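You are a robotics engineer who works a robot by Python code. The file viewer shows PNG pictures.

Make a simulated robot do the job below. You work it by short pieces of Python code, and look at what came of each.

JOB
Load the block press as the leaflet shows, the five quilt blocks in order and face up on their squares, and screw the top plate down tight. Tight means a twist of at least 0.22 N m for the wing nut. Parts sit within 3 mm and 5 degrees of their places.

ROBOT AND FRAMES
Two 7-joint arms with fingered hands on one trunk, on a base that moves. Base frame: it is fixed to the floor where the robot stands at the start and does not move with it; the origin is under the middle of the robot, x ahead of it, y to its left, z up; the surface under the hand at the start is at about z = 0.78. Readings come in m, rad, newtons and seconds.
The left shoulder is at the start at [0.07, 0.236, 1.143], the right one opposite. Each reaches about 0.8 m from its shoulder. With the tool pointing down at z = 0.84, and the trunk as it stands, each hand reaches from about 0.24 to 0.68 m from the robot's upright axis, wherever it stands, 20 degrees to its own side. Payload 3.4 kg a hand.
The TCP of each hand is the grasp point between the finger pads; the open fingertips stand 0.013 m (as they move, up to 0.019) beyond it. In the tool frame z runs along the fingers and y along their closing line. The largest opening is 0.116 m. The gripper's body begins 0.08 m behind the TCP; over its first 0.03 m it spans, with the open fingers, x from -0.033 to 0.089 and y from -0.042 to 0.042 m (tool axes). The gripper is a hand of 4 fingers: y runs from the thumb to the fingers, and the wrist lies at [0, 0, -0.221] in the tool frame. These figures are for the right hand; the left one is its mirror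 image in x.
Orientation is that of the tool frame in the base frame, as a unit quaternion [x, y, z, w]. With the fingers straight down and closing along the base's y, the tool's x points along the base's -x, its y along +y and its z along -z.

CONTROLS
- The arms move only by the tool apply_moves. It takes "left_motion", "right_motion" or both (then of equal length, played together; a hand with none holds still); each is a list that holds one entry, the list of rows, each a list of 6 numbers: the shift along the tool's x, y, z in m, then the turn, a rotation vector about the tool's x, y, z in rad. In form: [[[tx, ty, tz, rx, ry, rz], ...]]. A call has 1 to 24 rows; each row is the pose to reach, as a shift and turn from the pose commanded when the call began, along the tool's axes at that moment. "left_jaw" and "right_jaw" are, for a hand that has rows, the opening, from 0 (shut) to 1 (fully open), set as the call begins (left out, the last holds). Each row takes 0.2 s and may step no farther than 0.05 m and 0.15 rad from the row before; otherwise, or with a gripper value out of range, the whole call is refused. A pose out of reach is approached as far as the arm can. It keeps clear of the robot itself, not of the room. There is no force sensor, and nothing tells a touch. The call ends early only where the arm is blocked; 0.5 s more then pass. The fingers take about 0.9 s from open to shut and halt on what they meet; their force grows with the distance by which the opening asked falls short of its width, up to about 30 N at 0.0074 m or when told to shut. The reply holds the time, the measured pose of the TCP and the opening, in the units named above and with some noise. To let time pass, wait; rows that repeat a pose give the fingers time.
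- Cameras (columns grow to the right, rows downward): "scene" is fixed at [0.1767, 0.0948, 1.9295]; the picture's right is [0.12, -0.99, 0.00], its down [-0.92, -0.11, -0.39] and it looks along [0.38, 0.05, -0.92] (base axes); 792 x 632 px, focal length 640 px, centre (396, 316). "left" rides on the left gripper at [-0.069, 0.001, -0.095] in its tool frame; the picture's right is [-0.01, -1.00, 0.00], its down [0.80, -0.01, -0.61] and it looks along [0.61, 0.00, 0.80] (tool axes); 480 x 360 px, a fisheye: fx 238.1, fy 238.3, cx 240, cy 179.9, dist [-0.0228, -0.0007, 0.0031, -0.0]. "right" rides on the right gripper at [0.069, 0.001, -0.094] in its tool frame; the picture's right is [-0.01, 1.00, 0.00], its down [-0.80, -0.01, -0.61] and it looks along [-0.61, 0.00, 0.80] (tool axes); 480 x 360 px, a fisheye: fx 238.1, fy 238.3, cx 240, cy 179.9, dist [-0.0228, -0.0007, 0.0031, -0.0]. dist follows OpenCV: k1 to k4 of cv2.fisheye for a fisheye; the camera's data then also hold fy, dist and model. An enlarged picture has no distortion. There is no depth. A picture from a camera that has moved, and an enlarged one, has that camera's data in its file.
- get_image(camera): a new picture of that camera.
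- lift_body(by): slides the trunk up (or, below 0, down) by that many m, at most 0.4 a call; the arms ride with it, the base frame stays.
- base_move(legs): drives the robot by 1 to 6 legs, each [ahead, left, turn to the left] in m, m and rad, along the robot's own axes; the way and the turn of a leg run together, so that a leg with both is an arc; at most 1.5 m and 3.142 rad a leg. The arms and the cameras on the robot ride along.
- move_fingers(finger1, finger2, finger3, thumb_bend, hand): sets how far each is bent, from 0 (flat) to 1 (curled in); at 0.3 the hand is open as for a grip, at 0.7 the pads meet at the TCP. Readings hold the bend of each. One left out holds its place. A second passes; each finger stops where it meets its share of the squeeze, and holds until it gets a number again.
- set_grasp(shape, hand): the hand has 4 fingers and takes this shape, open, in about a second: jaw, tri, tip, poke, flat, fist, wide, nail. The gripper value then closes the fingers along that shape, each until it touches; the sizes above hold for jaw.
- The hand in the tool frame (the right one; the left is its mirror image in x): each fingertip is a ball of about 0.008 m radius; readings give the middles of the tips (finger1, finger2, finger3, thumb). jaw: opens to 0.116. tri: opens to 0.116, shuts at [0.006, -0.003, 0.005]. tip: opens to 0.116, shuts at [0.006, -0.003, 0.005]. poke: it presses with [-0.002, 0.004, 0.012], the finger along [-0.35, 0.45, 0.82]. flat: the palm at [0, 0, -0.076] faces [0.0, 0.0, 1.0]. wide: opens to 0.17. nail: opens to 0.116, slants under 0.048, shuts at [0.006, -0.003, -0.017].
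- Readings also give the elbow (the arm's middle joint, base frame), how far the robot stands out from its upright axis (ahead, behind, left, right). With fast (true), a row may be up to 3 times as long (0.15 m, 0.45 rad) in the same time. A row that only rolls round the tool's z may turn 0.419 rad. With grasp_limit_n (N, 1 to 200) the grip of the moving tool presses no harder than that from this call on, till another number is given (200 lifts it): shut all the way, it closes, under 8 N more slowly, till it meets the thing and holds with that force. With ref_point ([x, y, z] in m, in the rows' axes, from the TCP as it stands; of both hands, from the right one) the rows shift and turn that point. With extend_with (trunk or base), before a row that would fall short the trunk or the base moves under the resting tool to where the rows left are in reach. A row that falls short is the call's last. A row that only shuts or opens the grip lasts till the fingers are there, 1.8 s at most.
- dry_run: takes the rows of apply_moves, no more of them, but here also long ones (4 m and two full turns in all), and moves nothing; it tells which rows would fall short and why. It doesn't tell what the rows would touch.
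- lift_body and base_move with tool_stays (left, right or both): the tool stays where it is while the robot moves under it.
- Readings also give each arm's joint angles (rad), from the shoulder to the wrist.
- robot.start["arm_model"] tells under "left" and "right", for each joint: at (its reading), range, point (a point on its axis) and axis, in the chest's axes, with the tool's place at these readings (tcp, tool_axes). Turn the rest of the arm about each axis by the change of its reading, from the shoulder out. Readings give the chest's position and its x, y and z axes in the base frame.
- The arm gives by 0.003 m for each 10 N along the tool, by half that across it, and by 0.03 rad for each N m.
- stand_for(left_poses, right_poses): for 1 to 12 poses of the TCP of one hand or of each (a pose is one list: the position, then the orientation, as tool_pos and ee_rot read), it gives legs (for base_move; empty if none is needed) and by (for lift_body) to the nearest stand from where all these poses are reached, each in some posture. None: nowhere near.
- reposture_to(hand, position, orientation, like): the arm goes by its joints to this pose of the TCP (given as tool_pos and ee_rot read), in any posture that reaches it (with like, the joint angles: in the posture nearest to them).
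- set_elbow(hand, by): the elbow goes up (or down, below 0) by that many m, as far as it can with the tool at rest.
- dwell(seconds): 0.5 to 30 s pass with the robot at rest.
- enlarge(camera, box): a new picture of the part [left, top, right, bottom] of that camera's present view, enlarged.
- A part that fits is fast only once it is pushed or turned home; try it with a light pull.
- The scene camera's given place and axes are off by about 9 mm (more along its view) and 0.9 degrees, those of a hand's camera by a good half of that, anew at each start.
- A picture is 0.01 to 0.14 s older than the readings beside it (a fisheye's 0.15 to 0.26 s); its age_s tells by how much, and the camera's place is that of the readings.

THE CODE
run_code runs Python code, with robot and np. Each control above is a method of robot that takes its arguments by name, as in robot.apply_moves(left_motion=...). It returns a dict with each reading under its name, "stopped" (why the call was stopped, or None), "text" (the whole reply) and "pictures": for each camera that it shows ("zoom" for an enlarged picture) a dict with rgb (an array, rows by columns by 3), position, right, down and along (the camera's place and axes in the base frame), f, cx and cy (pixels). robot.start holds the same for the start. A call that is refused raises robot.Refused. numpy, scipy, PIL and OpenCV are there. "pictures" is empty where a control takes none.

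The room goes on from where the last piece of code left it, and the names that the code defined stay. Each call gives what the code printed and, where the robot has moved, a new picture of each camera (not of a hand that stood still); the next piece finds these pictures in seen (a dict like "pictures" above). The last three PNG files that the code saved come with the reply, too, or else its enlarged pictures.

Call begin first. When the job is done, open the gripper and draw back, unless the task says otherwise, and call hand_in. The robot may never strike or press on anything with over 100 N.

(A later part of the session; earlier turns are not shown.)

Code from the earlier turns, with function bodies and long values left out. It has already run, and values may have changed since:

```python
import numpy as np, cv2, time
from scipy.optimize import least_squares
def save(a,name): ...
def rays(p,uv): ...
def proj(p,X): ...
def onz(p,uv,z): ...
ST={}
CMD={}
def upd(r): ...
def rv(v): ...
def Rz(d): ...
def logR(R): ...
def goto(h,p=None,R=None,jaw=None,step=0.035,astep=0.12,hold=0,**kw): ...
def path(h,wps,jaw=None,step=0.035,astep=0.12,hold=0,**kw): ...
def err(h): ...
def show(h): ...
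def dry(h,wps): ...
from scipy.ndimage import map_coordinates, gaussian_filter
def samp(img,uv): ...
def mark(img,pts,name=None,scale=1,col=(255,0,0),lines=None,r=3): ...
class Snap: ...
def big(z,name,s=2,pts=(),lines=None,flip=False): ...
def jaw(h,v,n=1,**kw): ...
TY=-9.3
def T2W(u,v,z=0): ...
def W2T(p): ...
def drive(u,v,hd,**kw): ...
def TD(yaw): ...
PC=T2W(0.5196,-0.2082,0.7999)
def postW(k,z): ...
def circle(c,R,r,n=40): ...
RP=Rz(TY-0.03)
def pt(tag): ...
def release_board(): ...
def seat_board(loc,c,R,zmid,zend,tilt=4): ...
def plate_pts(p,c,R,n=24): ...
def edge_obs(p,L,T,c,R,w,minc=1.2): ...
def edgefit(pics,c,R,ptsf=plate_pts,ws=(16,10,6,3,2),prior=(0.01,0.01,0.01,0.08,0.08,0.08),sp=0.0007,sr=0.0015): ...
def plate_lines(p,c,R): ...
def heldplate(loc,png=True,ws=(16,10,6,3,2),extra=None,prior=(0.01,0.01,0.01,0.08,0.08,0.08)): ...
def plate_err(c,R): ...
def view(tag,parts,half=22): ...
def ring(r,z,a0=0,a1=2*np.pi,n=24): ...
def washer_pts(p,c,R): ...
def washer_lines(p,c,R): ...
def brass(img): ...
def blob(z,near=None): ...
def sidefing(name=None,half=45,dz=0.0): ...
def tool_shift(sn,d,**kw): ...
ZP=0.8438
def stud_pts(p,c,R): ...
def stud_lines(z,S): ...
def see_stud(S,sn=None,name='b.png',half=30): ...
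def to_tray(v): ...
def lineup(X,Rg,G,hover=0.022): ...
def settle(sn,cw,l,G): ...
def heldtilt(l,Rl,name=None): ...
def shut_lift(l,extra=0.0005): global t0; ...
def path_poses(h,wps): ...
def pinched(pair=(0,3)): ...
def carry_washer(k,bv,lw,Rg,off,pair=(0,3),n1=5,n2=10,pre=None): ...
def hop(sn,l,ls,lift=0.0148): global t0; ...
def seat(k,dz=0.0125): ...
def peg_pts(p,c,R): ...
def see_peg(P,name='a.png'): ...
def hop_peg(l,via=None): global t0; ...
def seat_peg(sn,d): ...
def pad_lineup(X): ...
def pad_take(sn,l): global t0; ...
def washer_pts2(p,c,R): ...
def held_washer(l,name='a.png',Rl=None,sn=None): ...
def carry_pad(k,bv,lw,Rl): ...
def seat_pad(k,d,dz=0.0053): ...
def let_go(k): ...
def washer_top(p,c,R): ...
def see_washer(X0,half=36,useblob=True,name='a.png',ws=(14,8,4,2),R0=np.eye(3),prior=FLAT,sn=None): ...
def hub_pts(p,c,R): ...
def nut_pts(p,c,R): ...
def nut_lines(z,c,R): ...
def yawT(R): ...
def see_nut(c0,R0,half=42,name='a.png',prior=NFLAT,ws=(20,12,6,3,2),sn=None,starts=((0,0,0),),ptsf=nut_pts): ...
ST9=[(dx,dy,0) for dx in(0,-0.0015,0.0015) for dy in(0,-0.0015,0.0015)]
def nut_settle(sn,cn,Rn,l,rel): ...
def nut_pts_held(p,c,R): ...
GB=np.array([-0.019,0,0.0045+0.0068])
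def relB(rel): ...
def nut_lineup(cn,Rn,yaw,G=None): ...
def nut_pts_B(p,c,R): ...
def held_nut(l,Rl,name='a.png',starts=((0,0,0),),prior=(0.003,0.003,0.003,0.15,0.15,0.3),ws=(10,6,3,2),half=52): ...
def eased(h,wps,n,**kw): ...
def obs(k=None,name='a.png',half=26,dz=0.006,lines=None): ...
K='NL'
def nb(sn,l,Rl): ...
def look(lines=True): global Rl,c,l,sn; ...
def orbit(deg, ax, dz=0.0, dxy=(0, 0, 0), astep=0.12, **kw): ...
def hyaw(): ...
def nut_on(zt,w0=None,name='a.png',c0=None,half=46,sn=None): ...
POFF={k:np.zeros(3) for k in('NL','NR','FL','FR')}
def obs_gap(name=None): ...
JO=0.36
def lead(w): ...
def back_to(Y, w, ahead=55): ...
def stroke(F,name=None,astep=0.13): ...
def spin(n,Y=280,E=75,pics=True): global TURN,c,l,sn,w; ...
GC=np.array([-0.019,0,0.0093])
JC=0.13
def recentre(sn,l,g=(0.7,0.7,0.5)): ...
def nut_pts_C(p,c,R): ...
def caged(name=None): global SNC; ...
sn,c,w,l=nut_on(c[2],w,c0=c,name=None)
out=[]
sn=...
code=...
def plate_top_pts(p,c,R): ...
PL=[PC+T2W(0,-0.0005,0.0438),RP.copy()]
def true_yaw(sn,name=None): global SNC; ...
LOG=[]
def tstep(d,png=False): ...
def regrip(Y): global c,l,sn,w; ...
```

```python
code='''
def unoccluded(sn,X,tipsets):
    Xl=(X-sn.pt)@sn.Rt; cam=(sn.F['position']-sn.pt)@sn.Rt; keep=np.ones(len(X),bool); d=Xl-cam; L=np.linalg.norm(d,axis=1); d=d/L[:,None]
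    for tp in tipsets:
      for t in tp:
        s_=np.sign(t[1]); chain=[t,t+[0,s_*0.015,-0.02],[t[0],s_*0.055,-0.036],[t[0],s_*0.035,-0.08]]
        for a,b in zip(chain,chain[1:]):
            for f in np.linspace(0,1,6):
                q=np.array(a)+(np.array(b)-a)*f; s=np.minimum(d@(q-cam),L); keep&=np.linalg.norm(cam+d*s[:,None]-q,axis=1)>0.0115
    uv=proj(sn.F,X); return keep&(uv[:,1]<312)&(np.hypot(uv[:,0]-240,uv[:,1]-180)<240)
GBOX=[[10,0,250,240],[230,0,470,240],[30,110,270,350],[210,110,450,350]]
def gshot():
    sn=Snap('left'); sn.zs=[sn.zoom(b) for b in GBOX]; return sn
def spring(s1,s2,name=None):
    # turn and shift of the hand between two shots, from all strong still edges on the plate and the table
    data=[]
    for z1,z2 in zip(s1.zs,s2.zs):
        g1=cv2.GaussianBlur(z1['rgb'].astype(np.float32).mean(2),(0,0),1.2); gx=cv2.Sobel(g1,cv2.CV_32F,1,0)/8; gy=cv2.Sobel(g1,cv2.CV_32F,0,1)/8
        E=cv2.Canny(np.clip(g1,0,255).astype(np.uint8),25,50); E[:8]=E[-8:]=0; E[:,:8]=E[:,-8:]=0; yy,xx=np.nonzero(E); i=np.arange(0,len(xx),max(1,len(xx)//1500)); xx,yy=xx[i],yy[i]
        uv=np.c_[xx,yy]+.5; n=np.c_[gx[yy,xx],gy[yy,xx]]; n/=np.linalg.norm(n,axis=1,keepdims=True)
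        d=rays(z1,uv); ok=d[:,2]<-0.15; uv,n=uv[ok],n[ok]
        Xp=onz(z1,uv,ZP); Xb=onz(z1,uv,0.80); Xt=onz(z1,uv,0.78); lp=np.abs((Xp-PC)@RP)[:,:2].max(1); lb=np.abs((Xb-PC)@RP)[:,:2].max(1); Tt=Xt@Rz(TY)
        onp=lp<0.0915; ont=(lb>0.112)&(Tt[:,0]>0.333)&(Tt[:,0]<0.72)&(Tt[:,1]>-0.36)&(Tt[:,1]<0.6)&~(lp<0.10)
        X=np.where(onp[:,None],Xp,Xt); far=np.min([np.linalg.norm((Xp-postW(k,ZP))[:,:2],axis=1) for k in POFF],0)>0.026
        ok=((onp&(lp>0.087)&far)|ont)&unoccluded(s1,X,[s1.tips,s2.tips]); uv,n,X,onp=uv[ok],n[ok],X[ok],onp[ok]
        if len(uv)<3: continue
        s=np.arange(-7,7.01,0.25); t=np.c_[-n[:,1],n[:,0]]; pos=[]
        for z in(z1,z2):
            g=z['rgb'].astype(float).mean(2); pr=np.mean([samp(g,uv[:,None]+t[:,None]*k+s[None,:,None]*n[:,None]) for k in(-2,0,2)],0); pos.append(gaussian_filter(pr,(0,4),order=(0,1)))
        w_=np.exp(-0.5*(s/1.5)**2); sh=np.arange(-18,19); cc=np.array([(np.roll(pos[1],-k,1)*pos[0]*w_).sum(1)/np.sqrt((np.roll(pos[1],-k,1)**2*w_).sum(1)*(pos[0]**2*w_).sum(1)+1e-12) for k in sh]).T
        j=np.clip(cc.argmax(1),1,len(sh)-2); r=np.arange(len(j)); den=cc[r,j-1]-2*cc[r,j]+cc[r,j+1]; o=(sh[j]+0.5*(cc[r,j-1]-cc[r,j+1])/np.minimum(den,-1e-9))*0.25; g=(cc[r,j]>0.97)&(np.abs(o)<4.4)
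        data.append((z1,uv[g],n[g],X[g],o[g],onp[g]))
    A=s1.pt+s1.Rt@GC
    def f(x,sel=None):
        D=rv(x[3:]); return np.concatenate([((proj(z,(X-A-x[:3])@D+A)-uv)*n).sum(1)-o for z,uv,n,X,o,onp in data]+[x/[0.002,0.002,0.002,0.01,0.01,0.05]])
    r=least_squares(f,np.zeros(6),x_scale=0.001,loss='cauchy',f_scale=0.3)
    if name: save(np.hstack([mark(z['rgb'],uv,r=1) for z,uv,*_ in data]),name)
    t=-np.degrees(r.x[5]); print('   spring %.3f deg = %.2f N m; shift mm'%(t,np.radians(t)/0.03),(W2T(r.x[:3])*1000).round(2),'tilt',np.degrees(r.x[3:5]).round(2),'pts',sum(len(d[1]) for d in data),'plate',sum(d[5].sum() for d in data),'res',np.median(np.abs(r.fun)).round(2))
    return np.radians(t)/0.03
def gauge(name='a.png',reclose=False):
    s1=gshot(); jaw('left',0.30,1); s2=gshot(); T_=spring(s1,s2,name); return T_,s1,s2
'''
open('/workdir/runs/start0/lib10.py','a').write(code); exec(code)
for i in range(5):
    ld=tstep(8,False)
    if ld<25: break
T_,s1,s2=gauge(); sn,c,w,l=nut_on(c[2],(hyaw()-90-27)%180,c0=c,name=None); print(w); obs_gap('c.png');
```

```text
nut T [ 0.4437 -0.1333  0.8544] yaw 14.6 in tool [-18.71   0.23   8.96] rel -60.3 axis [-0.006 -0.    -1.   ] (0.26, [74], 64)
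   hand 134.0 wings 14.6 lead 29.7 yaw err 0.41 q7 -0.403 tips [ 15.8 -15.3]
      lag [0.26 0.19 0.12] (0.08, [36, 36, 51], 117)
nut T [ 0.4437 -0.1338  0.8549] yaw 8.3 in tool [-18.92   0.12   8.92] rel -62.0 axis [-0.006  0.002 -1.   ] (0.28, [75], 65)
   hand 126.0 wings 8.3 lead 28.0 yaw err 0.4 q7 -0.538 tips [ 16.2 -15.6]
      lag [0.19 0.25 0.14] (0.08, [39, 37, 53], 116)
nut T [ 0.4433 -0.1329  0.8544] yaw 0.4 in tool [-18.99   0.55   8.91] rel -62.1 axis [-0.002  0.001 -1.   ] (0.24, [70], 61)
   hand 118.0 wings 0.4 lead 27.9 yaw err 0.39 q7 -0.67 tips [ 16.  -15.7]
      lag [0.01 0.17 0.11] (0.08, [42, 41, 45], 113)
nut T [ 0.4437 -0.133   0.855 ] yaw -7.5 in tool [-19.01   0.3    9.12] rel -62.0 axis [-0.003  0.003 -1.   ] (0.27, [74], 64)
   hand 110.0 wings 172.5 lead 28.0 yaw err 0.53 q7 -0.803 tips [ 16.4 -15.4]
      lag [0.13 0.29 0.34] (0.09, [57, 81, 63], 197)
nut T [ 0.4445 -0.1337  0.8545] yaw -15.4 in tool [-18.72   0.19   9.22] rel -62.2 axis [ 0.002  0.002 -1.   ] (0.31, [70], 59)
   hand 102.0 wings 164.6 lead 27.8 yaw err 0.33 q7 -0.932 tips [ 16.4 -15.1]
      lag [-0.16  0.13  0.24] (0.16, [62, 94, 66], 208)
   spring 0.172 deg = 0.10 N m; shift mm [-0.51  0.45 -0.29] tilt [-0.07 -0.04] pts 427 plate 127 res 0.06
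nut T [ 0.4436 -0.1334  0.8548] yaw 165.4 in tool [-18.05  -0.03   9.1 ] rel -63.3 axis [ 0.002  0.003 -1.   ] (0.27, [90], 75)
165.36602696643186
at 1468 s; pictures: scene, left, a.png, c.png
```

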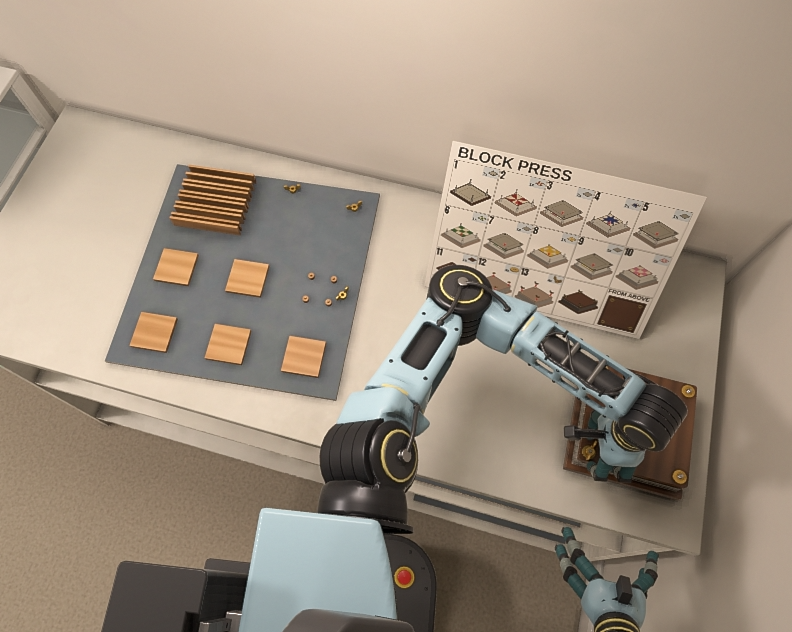

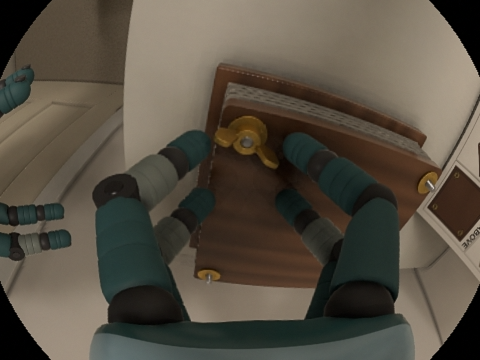

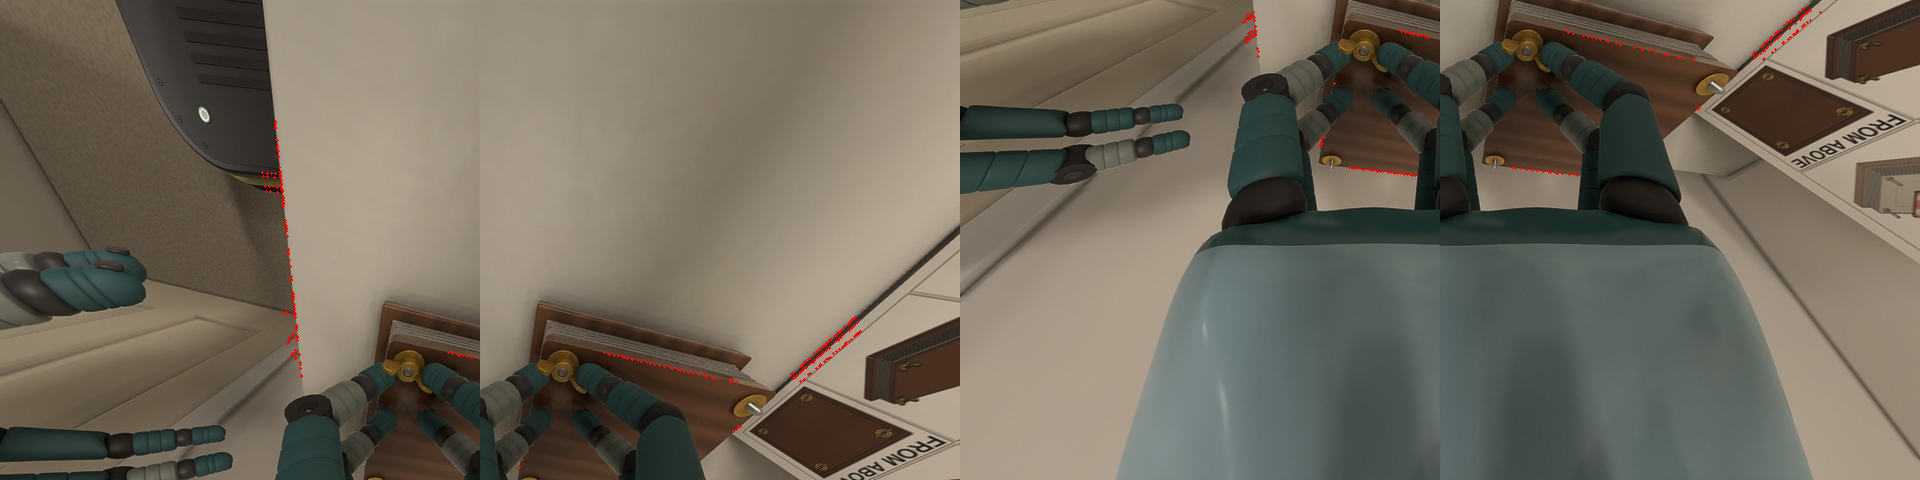

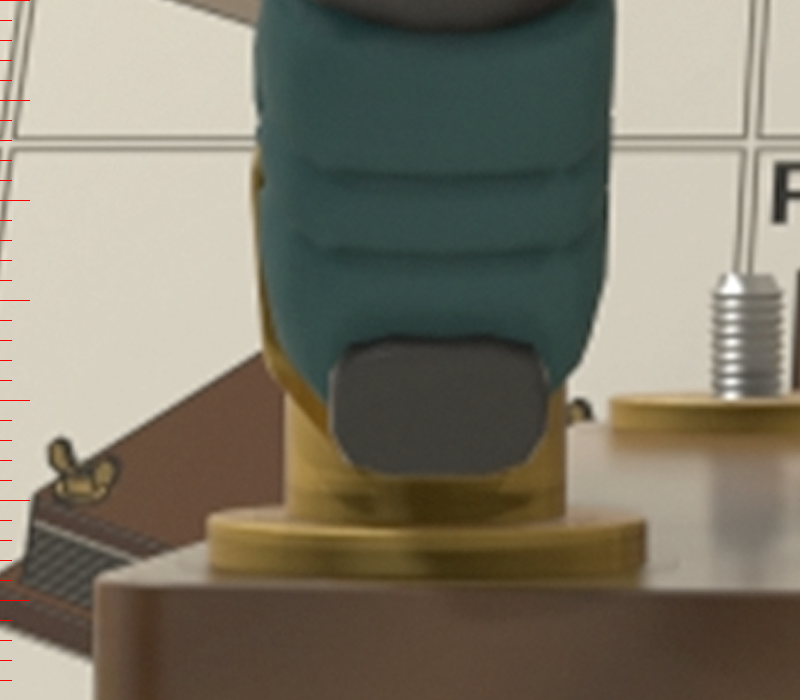

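```python
def recage():
    orbit(-14,GC,astep=0.13); jaw('left',JC,1); orbit(8,GC,astep=0.07)
recage()
for i in range(6):
    ld=tstep(13,False)
    if ld<24: break
T_,s1,s2=gauge(); sn,c,w,l=nut_on(c[2],(hyaw()-90-27)%180,c0=c,name=None); print(w); obs_gap('c.png');
```

```text
nut T [ 0.4439 -0.133   0.8543] yaw -20.9 in tool [-18.74   0.25   9.33] rel -63.6 axis [ 0.002  0.    -1.   ] (0.35, [75], 56)
   hand 95.0 wings 159.1 lead 26.4 yaw err 0.61 q7 -1.045 tips [ 17.2 -15.4]
      lag [-0.29  0.06  0.46] (0.13, [63, 104, 68], 231)
nut T [ 0.4438 -0.1326  0.854 ] yaw -33.2 in tool [-18.95  -0.12   9.42] rel -64.5 axis [-0.002  0.003 -1.   ] (0.38, [73], 50)
   hand 82.0 wings 146.8 lead 25.5 yaw err 0.34 q7 -1.262 tips [ 16.2 -15.4]
      lag [0.02 0.34 0.19] (0.15, [57, 107, 44], 182)
nut T [ 0.4447 -0.133   0.8541] yaw -47.0 in tool [-18.58  -0.13   9.28] rel -63.7 axis [-0.     0.002 -1.   ] (0.35, [69], 51)
   hand 69.0 wings 133.0 lead 26.3 yaw err 0.33 q7 -1.473 tips [ 15.6 -15.9]
      lag [ 0.14 -0.03  0.34] (0.07, [52, 119, 43], 211)
nut T [ 0.4432 -0.1337  0.8544] yaw -58.8 in tool [-18.72  -0.35   9.44] rel -64.8 axis [-0.001  0.006 -1.   ] (0.47, [70], 50)
   hand 56.0 wings 121.2 lead 25.2 yaw err 0.47 q7 -1.686 tips [ 15.5 -15.9]
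      lag [0.32 0.09 0.44] (0.08, [27, 99, 13], 135)
nut T [ 0.444  -0.1333  0.855 ] yaw -71.9 in tool [-18.66  -0.46   9.25] rel -64.7 axis [-0.003  0.003 -1.   ] (0.38, [67], 52)
   hand 43.0 wings 108.1 lead 25.3 yaw err 0.41 q7 -1.894 tips [ 15.5 -15.9]
      lag [ 0.36 -0.17  0.67] (0.13, [27, 103, 11], 118)
nut T [ 0.4434 -0.1336  0.8544] yaw -84.4 in tool [-18.51  -0.6    9.31] rel -64.9 axis [ 0.001  0.003 -1.   ] (0.45, [71], 55)
   hand 30.0 wings 95.6 lead 25.1 yaw err 0.76 q7 -2.108 tips [ 15.7 -15.9]
      lag [0.31 0.11 0.74] (0.05, [33, 70, 14], 117)
   spring 0.625 deg = 0.36 N m; shift mm [-0.32 -0.01 -0.17] tilt [0.03 0.02] pts 616 plate 452 res 0.05
nut T [ 0.4435 -0.1338  0.8544] yaw 96.5 in tool [-19.2   -0.73   8.93] rel -66.4 axis [ 0.002  0.004 -1.   ] (0.24, [89], 72)
96.47961890701366
at 1486 s; pictures: scene, left, a.png, c.png
```

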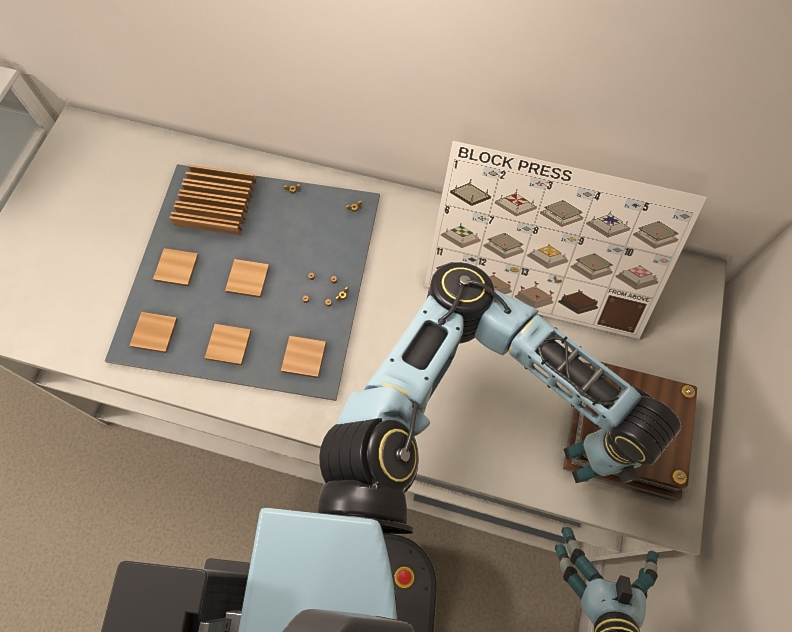

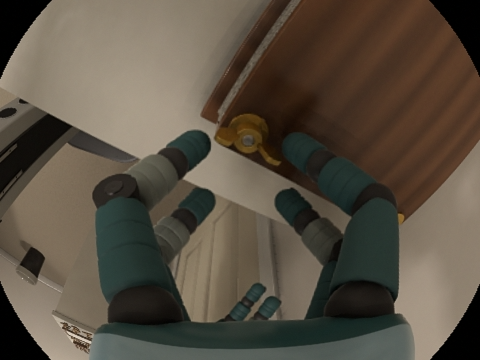

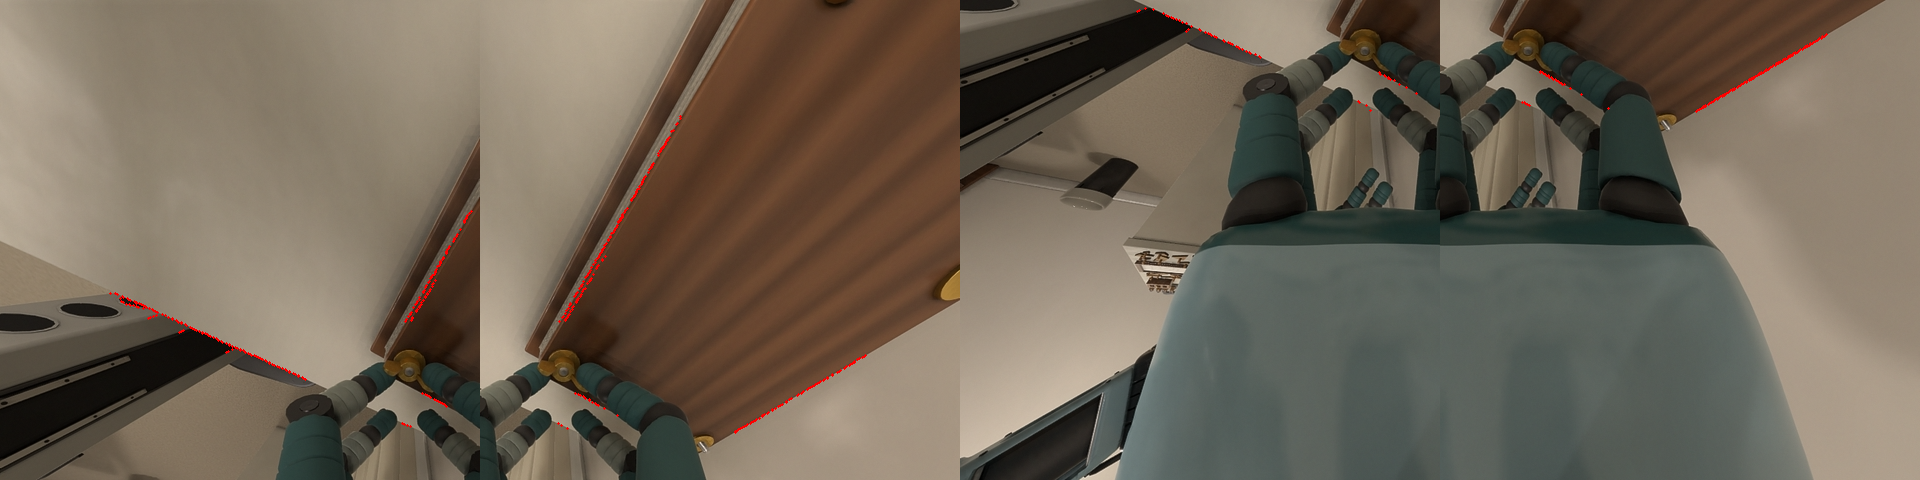

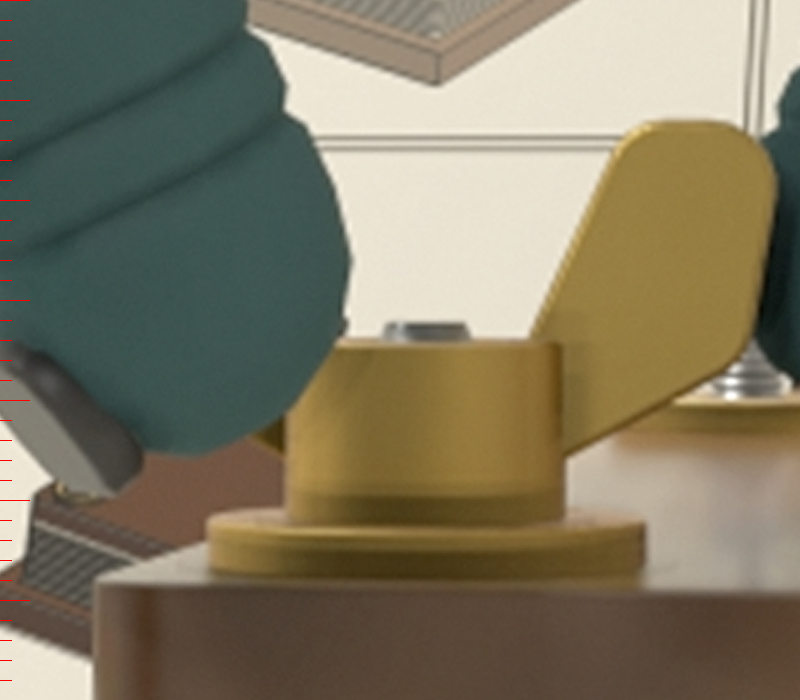

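```python
WFIN={'NL':w}
goto('left',CMD['left'][0]+[0,0,0.04],step=0.012)
def to_tray(v,yaw=180):
    path('left',[(np.r_[CMD['left'][0][:2],0.91],None),(T2W(0.55,-0.06,0.91),TD(yaw))],astep=0.147)
    drive(0.04,v,-80)
to_tray(0.64,80)
cn=T2W(0.6298,0.3603,0.7957); Rn=Rz(TY-17)
goto('left',cn-TD(73)@GB+[0,0,0.05],TD(73),jaw=0.38); show('left')
sn,cn,Rn,l,rel=see_nut(cn,Rn,starts=ST9+[(0,0,8),(0,0,-8)]); print(((onz(sn.F,proj(sn.F,T2W(0.608,0.382,0.80)),0.80)[0]-cn)@sn.Rt*1000).round(1))
```

```text
base T [  0.0368   0.6388 -80.2302] out [0.519, 0.263, 0.572, 0.332]
left pos [0.6713 0.2371 0.8551] errmm [-0.   0.3 -1.9] errdeg [0.19 0.12 0.06] gap 0.044 q [ 0.65  1.61 -0.84  1.64  1.58 -1.38 -2.  ] elbow [0.6529, 0.5382, 1.1395]
nut T [0.6306 0.3586 0.7962] yaw -24.5 in tool [-17.57  -1.04  59.27] rel -82.5 axis [-0.003 -0.002 -1.   ] (0.28, [99], 90)
[-15.8  28.4  -3.8]
at 1494 s; pictures: scene, right, left, a.png
```

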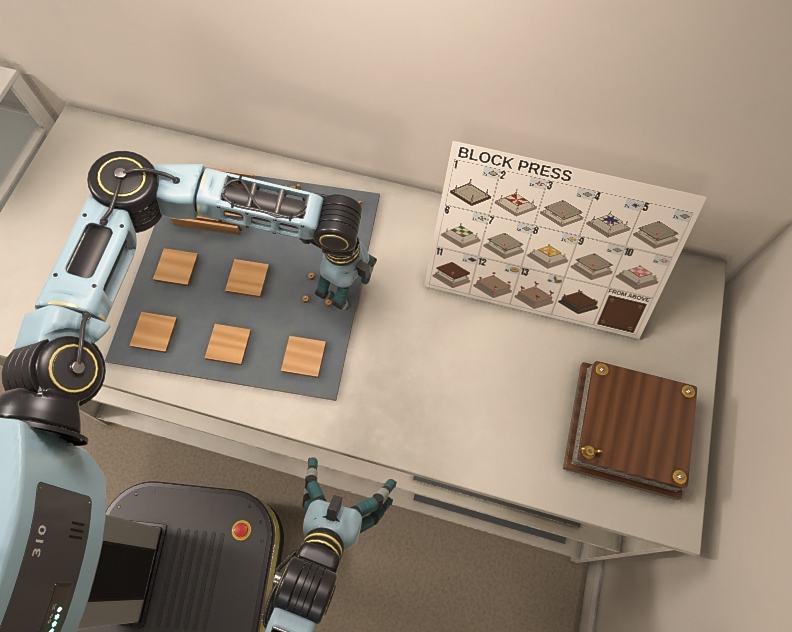

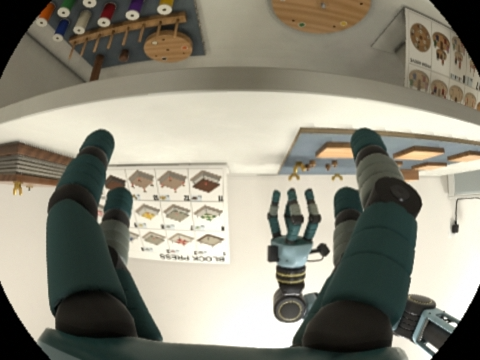

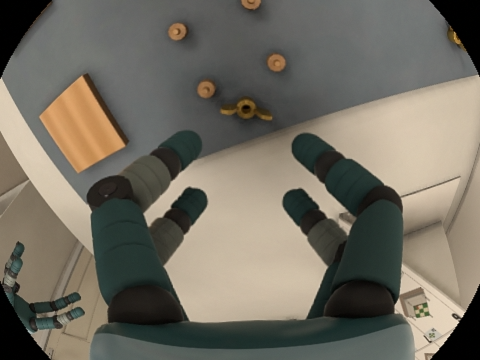

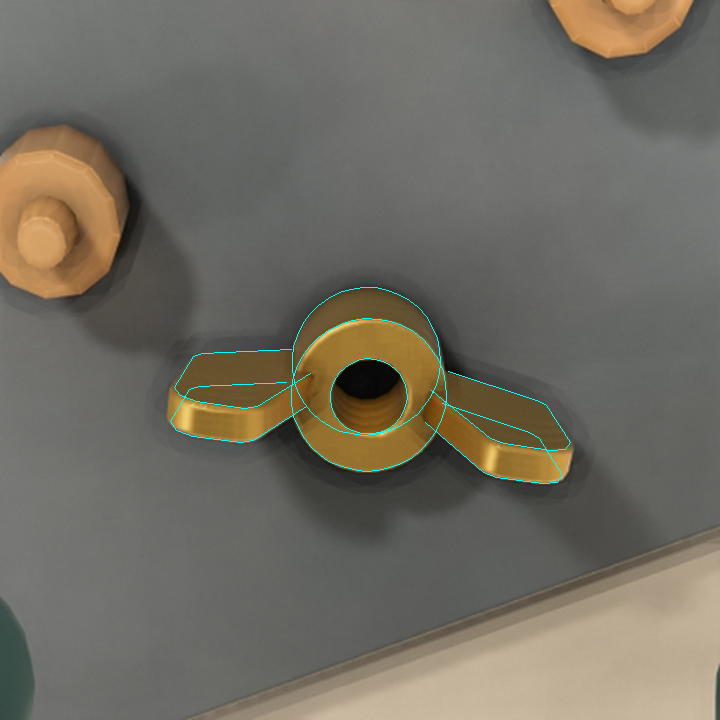

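```python
z=sn.at(cn+[0,0,0.002],42)
z2=sn.at(T2W(0.606,0.381,0.796),16); Pg=onz(z,(45/1.5,237/1.5),0.801)[0]
(cp,_),hp,info=edgefit([(z2,None)],np.r_[Pg[:2],0.796],np.eye(3),peg_pts,ws=(24,14,8,4),prior=(0.01,0.01,0.00005,1e-4,1e-4,1e-4))
print(((Pg-cn)@Rn*1000).round(1),((cp-cn)@Rn*1000).round(1),info[:3]); big(z2,'a.png',1,lines=[proj(z2,circle(cp,np.eye(3),0.006))])
```

```text
[-27.3   9.9   4.8] [-28.9  10.6  -0.2] (0.64, [43], 27)
at 1494 s; pictures: a.png
```

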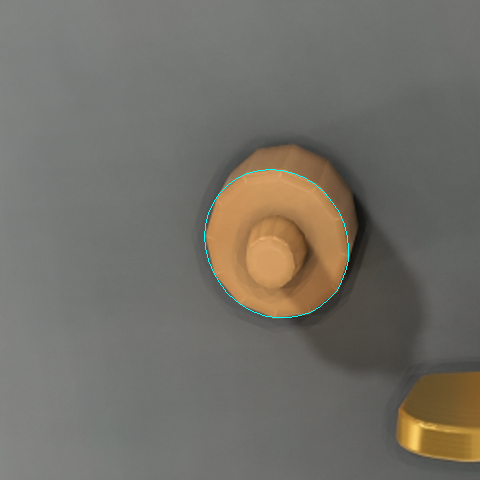

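```python
GWg=np.array([-0.0315,0,0.0088]); R_=TD(155.5)
path('left',[(cn-R_@GWg+[0,0,0.05],R_),(cn-R_@GWg+[0,0,0.024],R_)],jaw=0.14,astep=0.147)
sn,cn,Rn,l,rel=see_nut(cn,Rn,starts=ST9,name=None)
tool_shift(sn,l-GWg,step=0.005)
sn,cn,Rn,l,rel=see_nut(cn,Rn,starts=ST9[:3],name='b.png')
if np.abs(l-GWg).max()<0.002:
    jaw('left',0.0,1,grasp_limit_n=8); upd(robot.dwell(seconds=0.5)); pt('shut')
    goto('left',CMD['left'][0]+[0,0,0.0015]); orbit(-25,l,astep=0.08); goto('left',CMD['left'][0]+[0,0,-0.0015])
    s2=Snap('left'); save(s2.at(cn,46)['rgb'],'c.png')
    jaw('left',0.16,1); upd(robot.dwell(seconds=0.5)); goto('left',CMD['left'][0]+[0,0,0.025],step=0.008,grasp_limit_n=200)
    sn,cn,Rn,l,rel=see_nut(cn,Rn@Rz(25),starts=ST9)
```

```text
nut T [0.6304 0.3594 0.7959] yaw -24.5 in tool [-32.75  -1.07  31.98] rel -0.1 axis [-0.002 -0.002 -1.   ] (0.38, [96], 80)
nut T [0.6316 0.3598 0.7959] yaw -24.5 in tool [-31.53   0.03   9.21] rel -0.1 axis [-0.003 -0.    -1.   ] (0.26, [100], 91)
shut [0.7, 0.71, 0.71, 0.7] [ 8.5  5.4  4.8  4.3 -6.7  4.2 -6.9  4.3]
nut T [0.6312 0.3602 0.7954] yaw 0.2 in tool [-31.93   0.2   33.62] rel 0.2 axis [ 0.002 -0.003 -1.   ] (0.41, [98], 84)
at 1508 s; pictures: scene, left, b.png, c.png, a.png
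```

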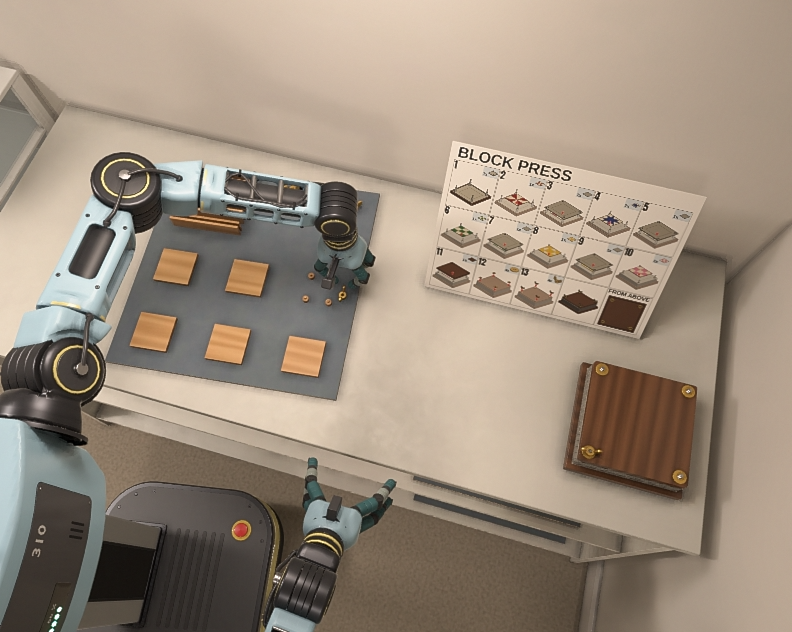

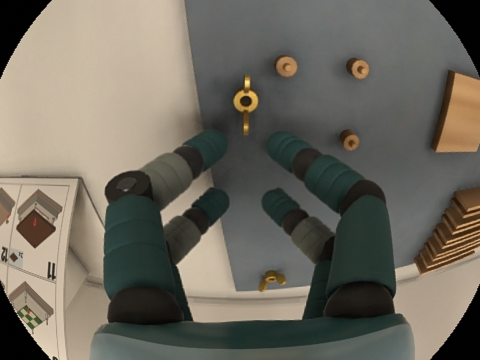

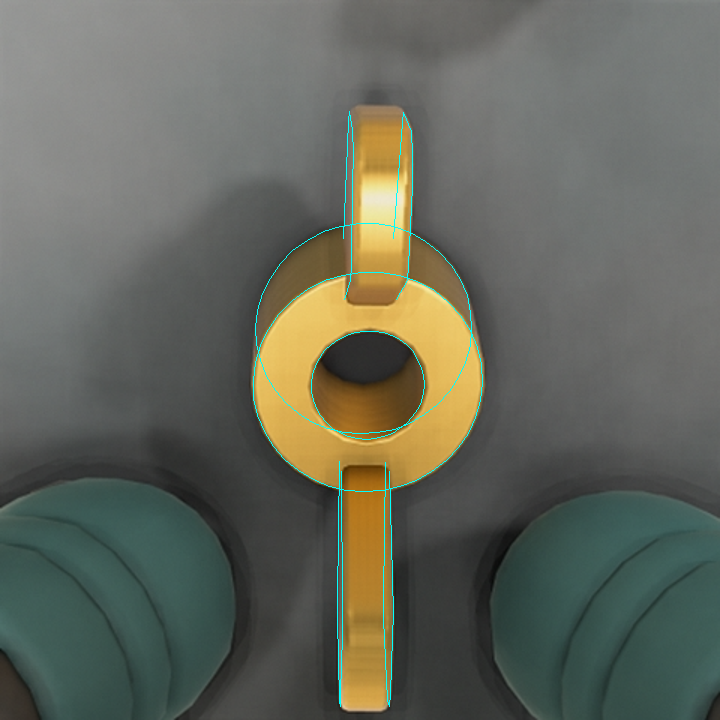

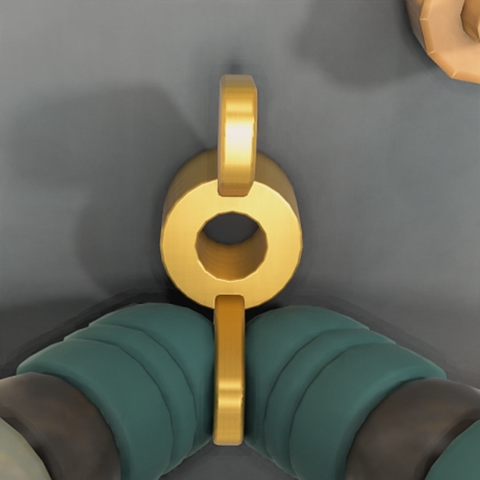

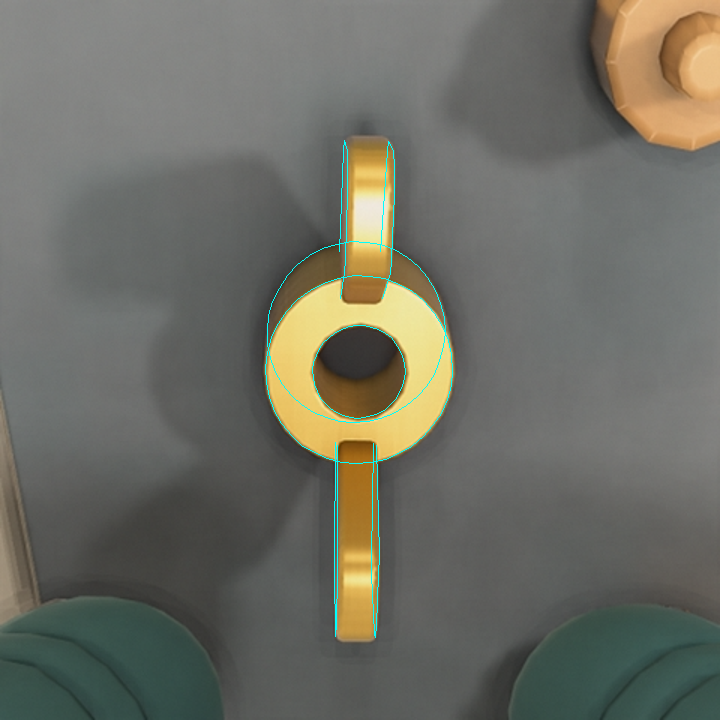

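```python
import inspect
print(GB,GC,JC,JO, W2T(CMD['left'][0]), hyaw(), POFF)
sn,cn,Rn,l,rel=see_nut(cn,Rn,starts=ST9)
save(sn.F['rgb'],'b.png')
```

```text
[-0.019   0.      0.0113] [-0.019   0.      0.0093] 0.13 0.36 [0.6614 0.3604 0.8308] 180.5 {'NL': array([0., 0., 0.]), 'NR': array([0., 0., 0.]), 'FL': array([0., 0., 0.]), 'FR': array([0., 0., 0.])}
nut T [0.6312 0.3601 0.7951] yaw 0.2 in tool [-31.8    0.13  33.83] rel 0.1 axis [ 0.001 -0.003 -1.   ] (0.43, [98], 89)
at 1508 s; pictures: scene, a.png, b.png
```

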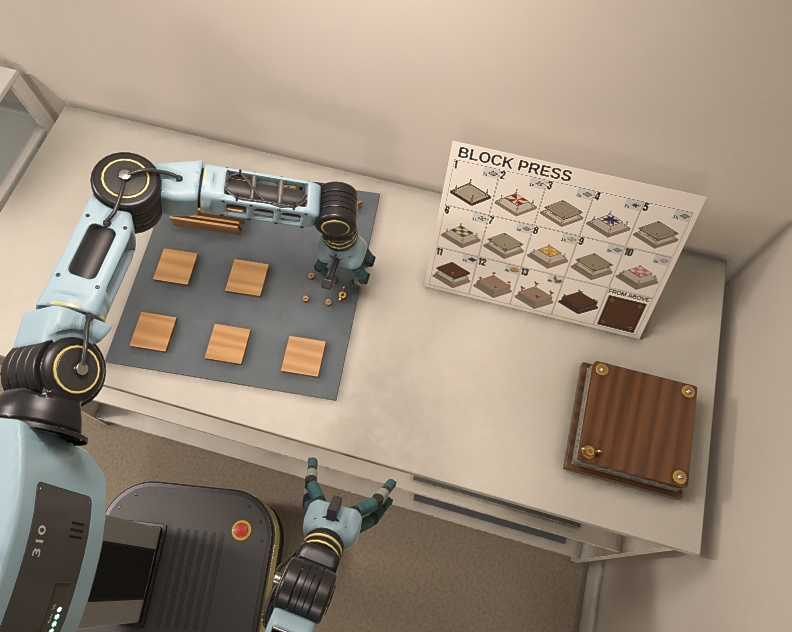

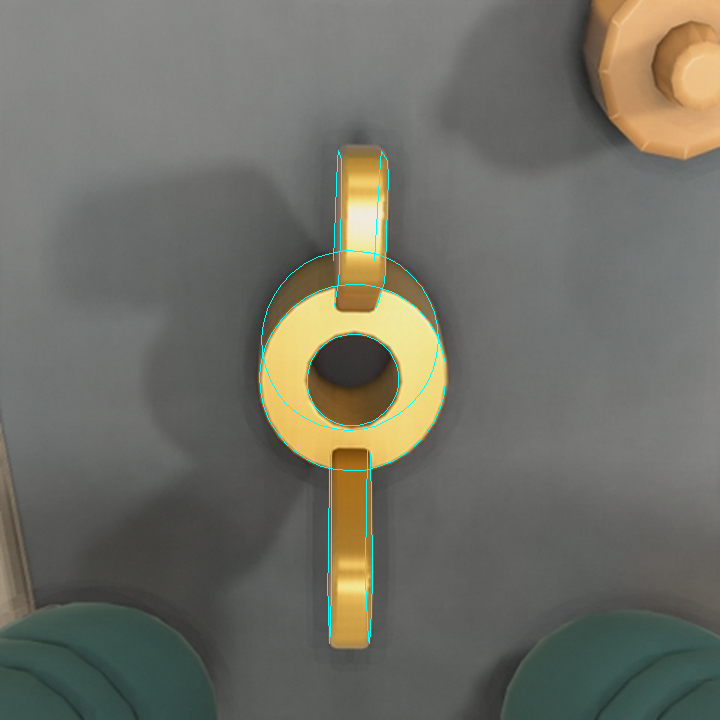

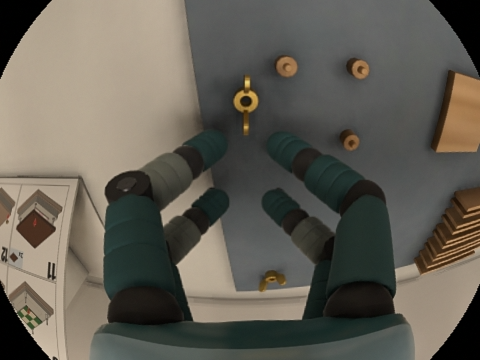

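```python
goto('left',CMD['left'][0]+[0,0,0.025])
sn,cn,Rn,l,rel=nut_lineup(cn,Rn,90.2)
save(sn.F['rgb'],'a.png'); show('left')
```

```text
left pos [0.6771 0.2347 0.8301] errmm [-1.   0.1 -2.3] errdeg [ 0.17  0.15 -0.31] gap 0.0462 q [ 0.55  1.56 -0.79  1.58  1.56 -1.33 -1.73] elbow [0.6482, 0.5333, 1.1285]
nut T [0.6296 0.3596 0.7959] yaw 0.1 in tool [-18.44   1.18  35.32] rel 89.8 axis [-0.001  0.003 -1.   ] (0.36, [97], 88)
nut T [0.6309 0.3598 0.7966] yaw 0.2 in tool [-19.2    0.82  15.73] rel 89.8 axis [-0.002  0.004 -1.   ] (0.4, [99], 88)
nut T [0.6295 0.3594 0.7959] yaw 0.1 in tool [-18.97  -0.47  11.04] rel 89.9 axis [-0.001  0.003 -1.   ] (0.4, [100], 87)
left pos [0.6759 0.2348 0.8067] errmm [-0.5  0.3 -2.3] errdeg [ 0.17  0.15 -0.4 ] gap 0.0462 q [ 0.52  1.53 -0.81  1.56  1.54 -1.28 -1.72] elbow [0.6522, 0.5273, 1.1209]
at 1515 s; pictures: scene, left, c.png, b.png, a.png
```

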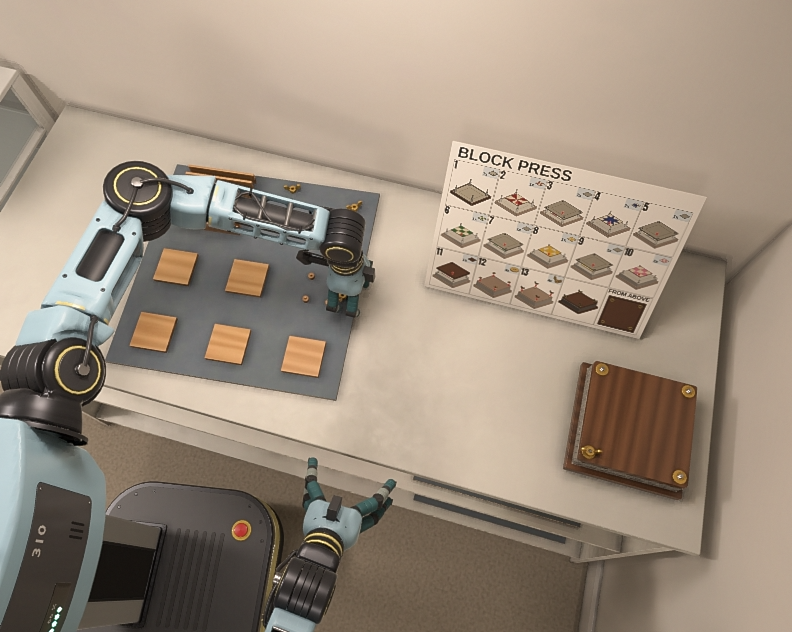

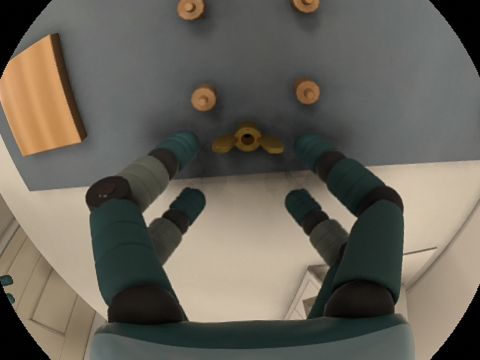

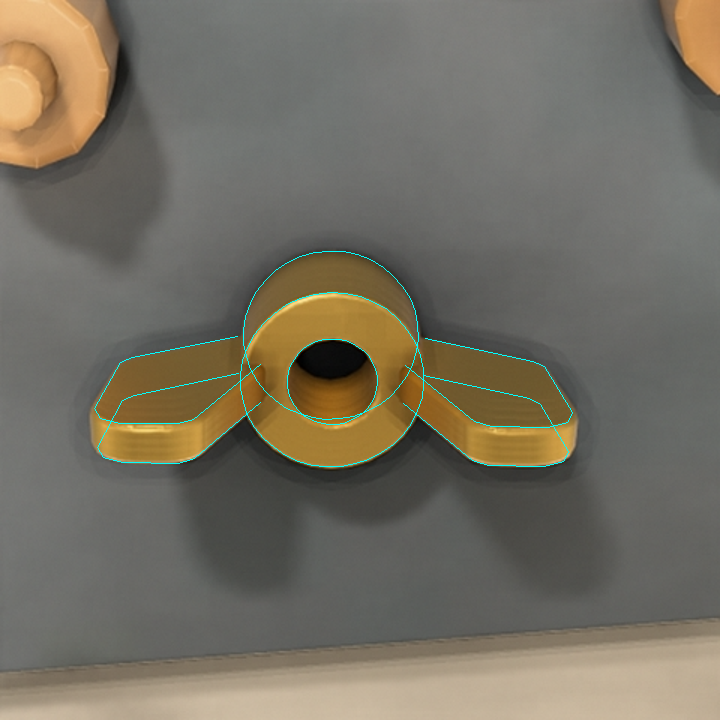

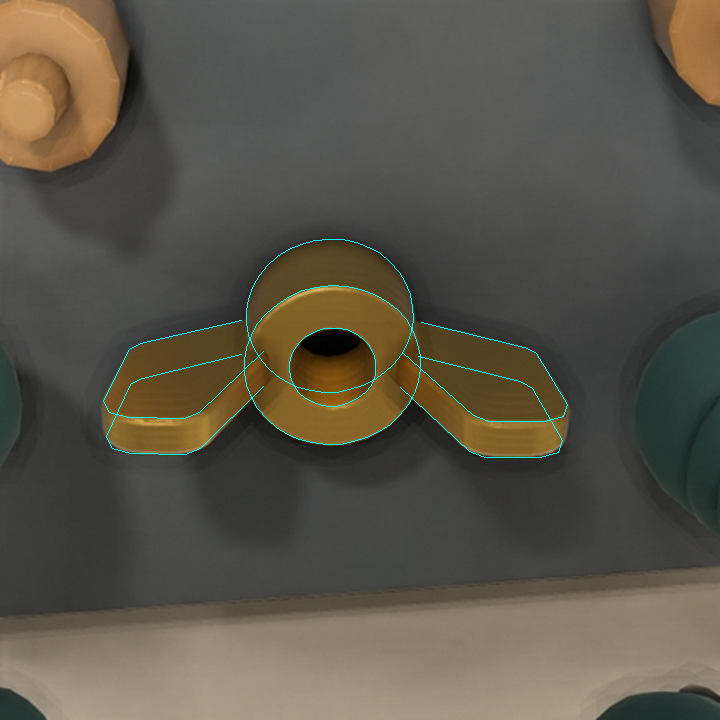

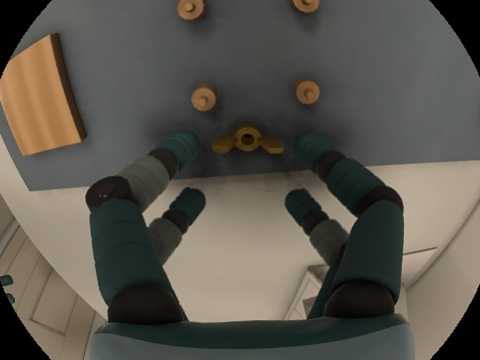

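```python
Rl=sn.Rt.T@Rn; jaw('left',0,1,grasp_limit_n=8); upd(robot.dwell(seconds=0.6))
sn,c,l,Rl=held_nut(l,Rl,'b.png')
goto('left',CMD['left'][0]+[0,0,0.03],step=0.006)
sn,c,l,Rl=held_nut(l,Rl,'a.png'); show('left')
```

```text
nut T [0.6286 0.3591 0.7969] yaw 0.0 in tool [-18.74   0.55  10.01] rel -90.0 axis [-0.004  0.016 -1.   ] (0.3, [80], 78)
   tips [ 23.4   4.9   3.9   1.4  -8.1   3.1 -22.4   3.5] 1518.0
nut T [0.6302 0.3586 0.8279] yaw -0.2 in tool [-18.62   0.43  10.14] rel -89.8 axis [-0.005  0.015 -1.   ] (0.28, [80], 75)
   tips [ 23.4   4.9   3.9   1.4  -8.1   3.1 -22.4   3.5] 1520.0
left pos [0.6778 0.2342 0.8381] errmm [ 1.4 -0.3 -0.9] errdeg [ 0.17  0.15 -0.4 ] gap 0.0218 q [ 0.55  1.57 -0.78  1.59  1.56 -1.35 -1.72] elbow [0.6516, 0.5309, 1.1318]
at 1520 s; pictures: scene, left, b.png, a.png
```

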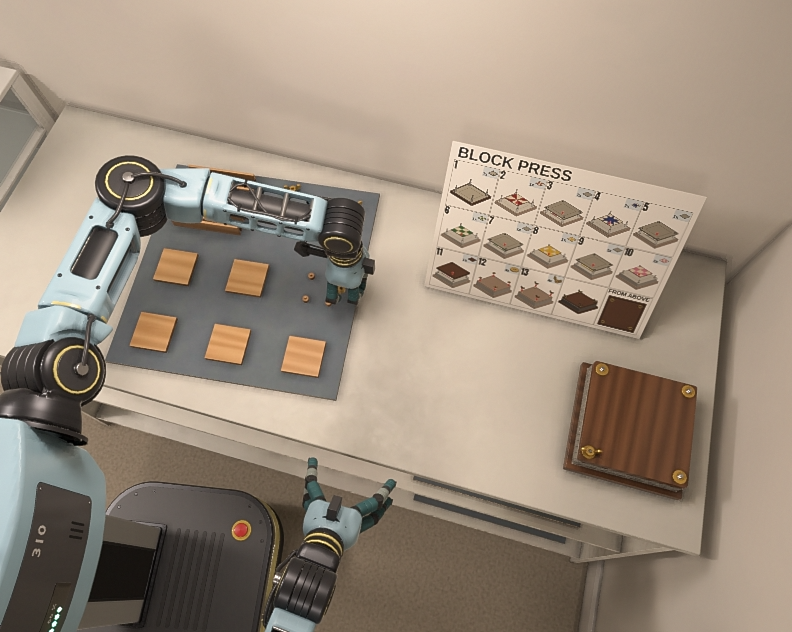

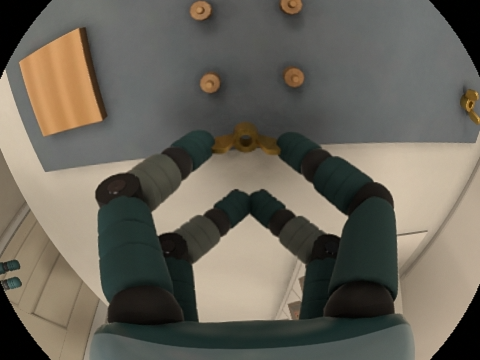

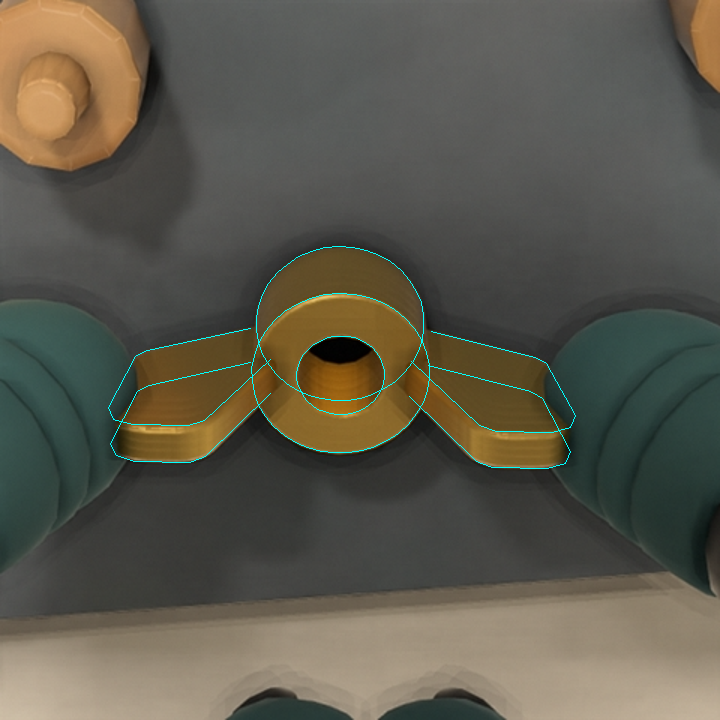

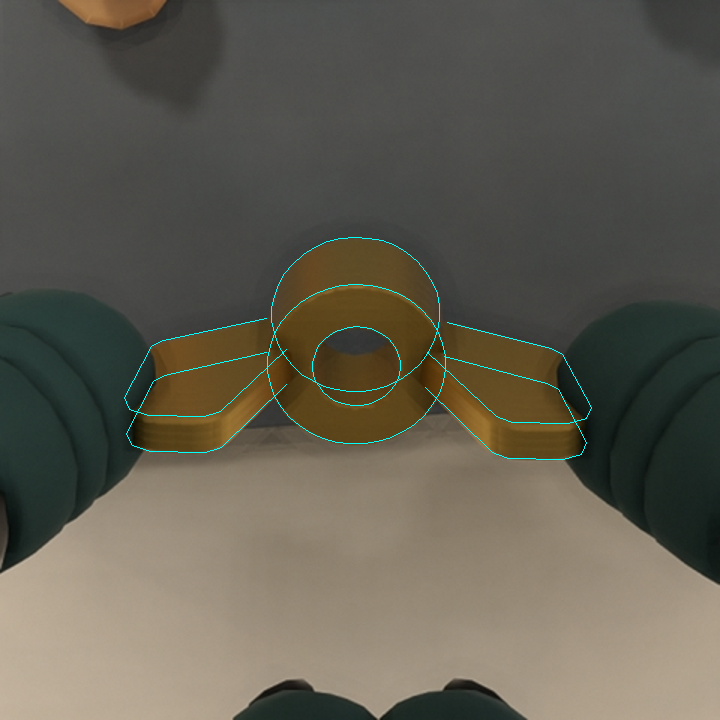

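```python
eased('left',[(T2W(0.60,0.36,0.86),TD(130)),(T2W(0.50,0.45,0.86),TD(250))],24)
sn,c,l,Rl=held_nut(l,Rl,None); show('left')
drive(0.04,0.15,-80)
sn,c,l,Rl=held_nut(l,Rl,'a.png'); show('left'); print(W2T(CMD['left'][0]))
K='FR'; so=Snap('right'); save(so.F['rgb'],'b.png'); obs(name='c.png')
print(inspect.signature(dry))
```

```text
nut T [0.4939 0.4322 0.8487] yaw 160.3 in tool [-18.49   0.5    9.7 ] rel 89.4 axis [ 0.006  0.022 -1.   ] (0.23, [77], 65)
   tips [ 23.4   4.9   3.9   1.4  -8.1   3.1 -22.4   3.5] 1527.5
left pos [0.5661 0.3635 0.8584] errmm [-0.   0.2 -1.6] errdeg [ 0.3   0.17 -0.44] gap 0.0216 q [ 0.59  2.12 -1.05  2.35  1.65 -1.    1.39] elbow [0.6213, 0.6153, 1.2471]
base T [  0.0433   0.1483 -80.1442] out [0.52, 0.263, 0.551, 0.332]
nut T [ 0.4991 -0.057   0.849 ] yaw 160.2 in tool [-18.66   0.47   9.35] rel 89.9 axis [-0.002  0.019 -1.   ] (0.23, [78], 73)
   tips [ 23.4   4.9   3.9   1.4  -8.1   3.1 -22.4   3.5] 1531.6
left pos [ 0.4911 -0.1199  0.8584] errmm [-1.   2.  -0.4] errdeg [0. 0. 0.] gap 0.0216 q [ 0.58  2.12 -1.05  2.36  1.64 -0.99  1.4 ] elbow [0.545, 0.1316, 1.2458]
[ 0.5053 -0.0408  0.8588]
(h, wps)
at 1532 s; pictures: scene, right, left, a.png, b.png, c.png
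```

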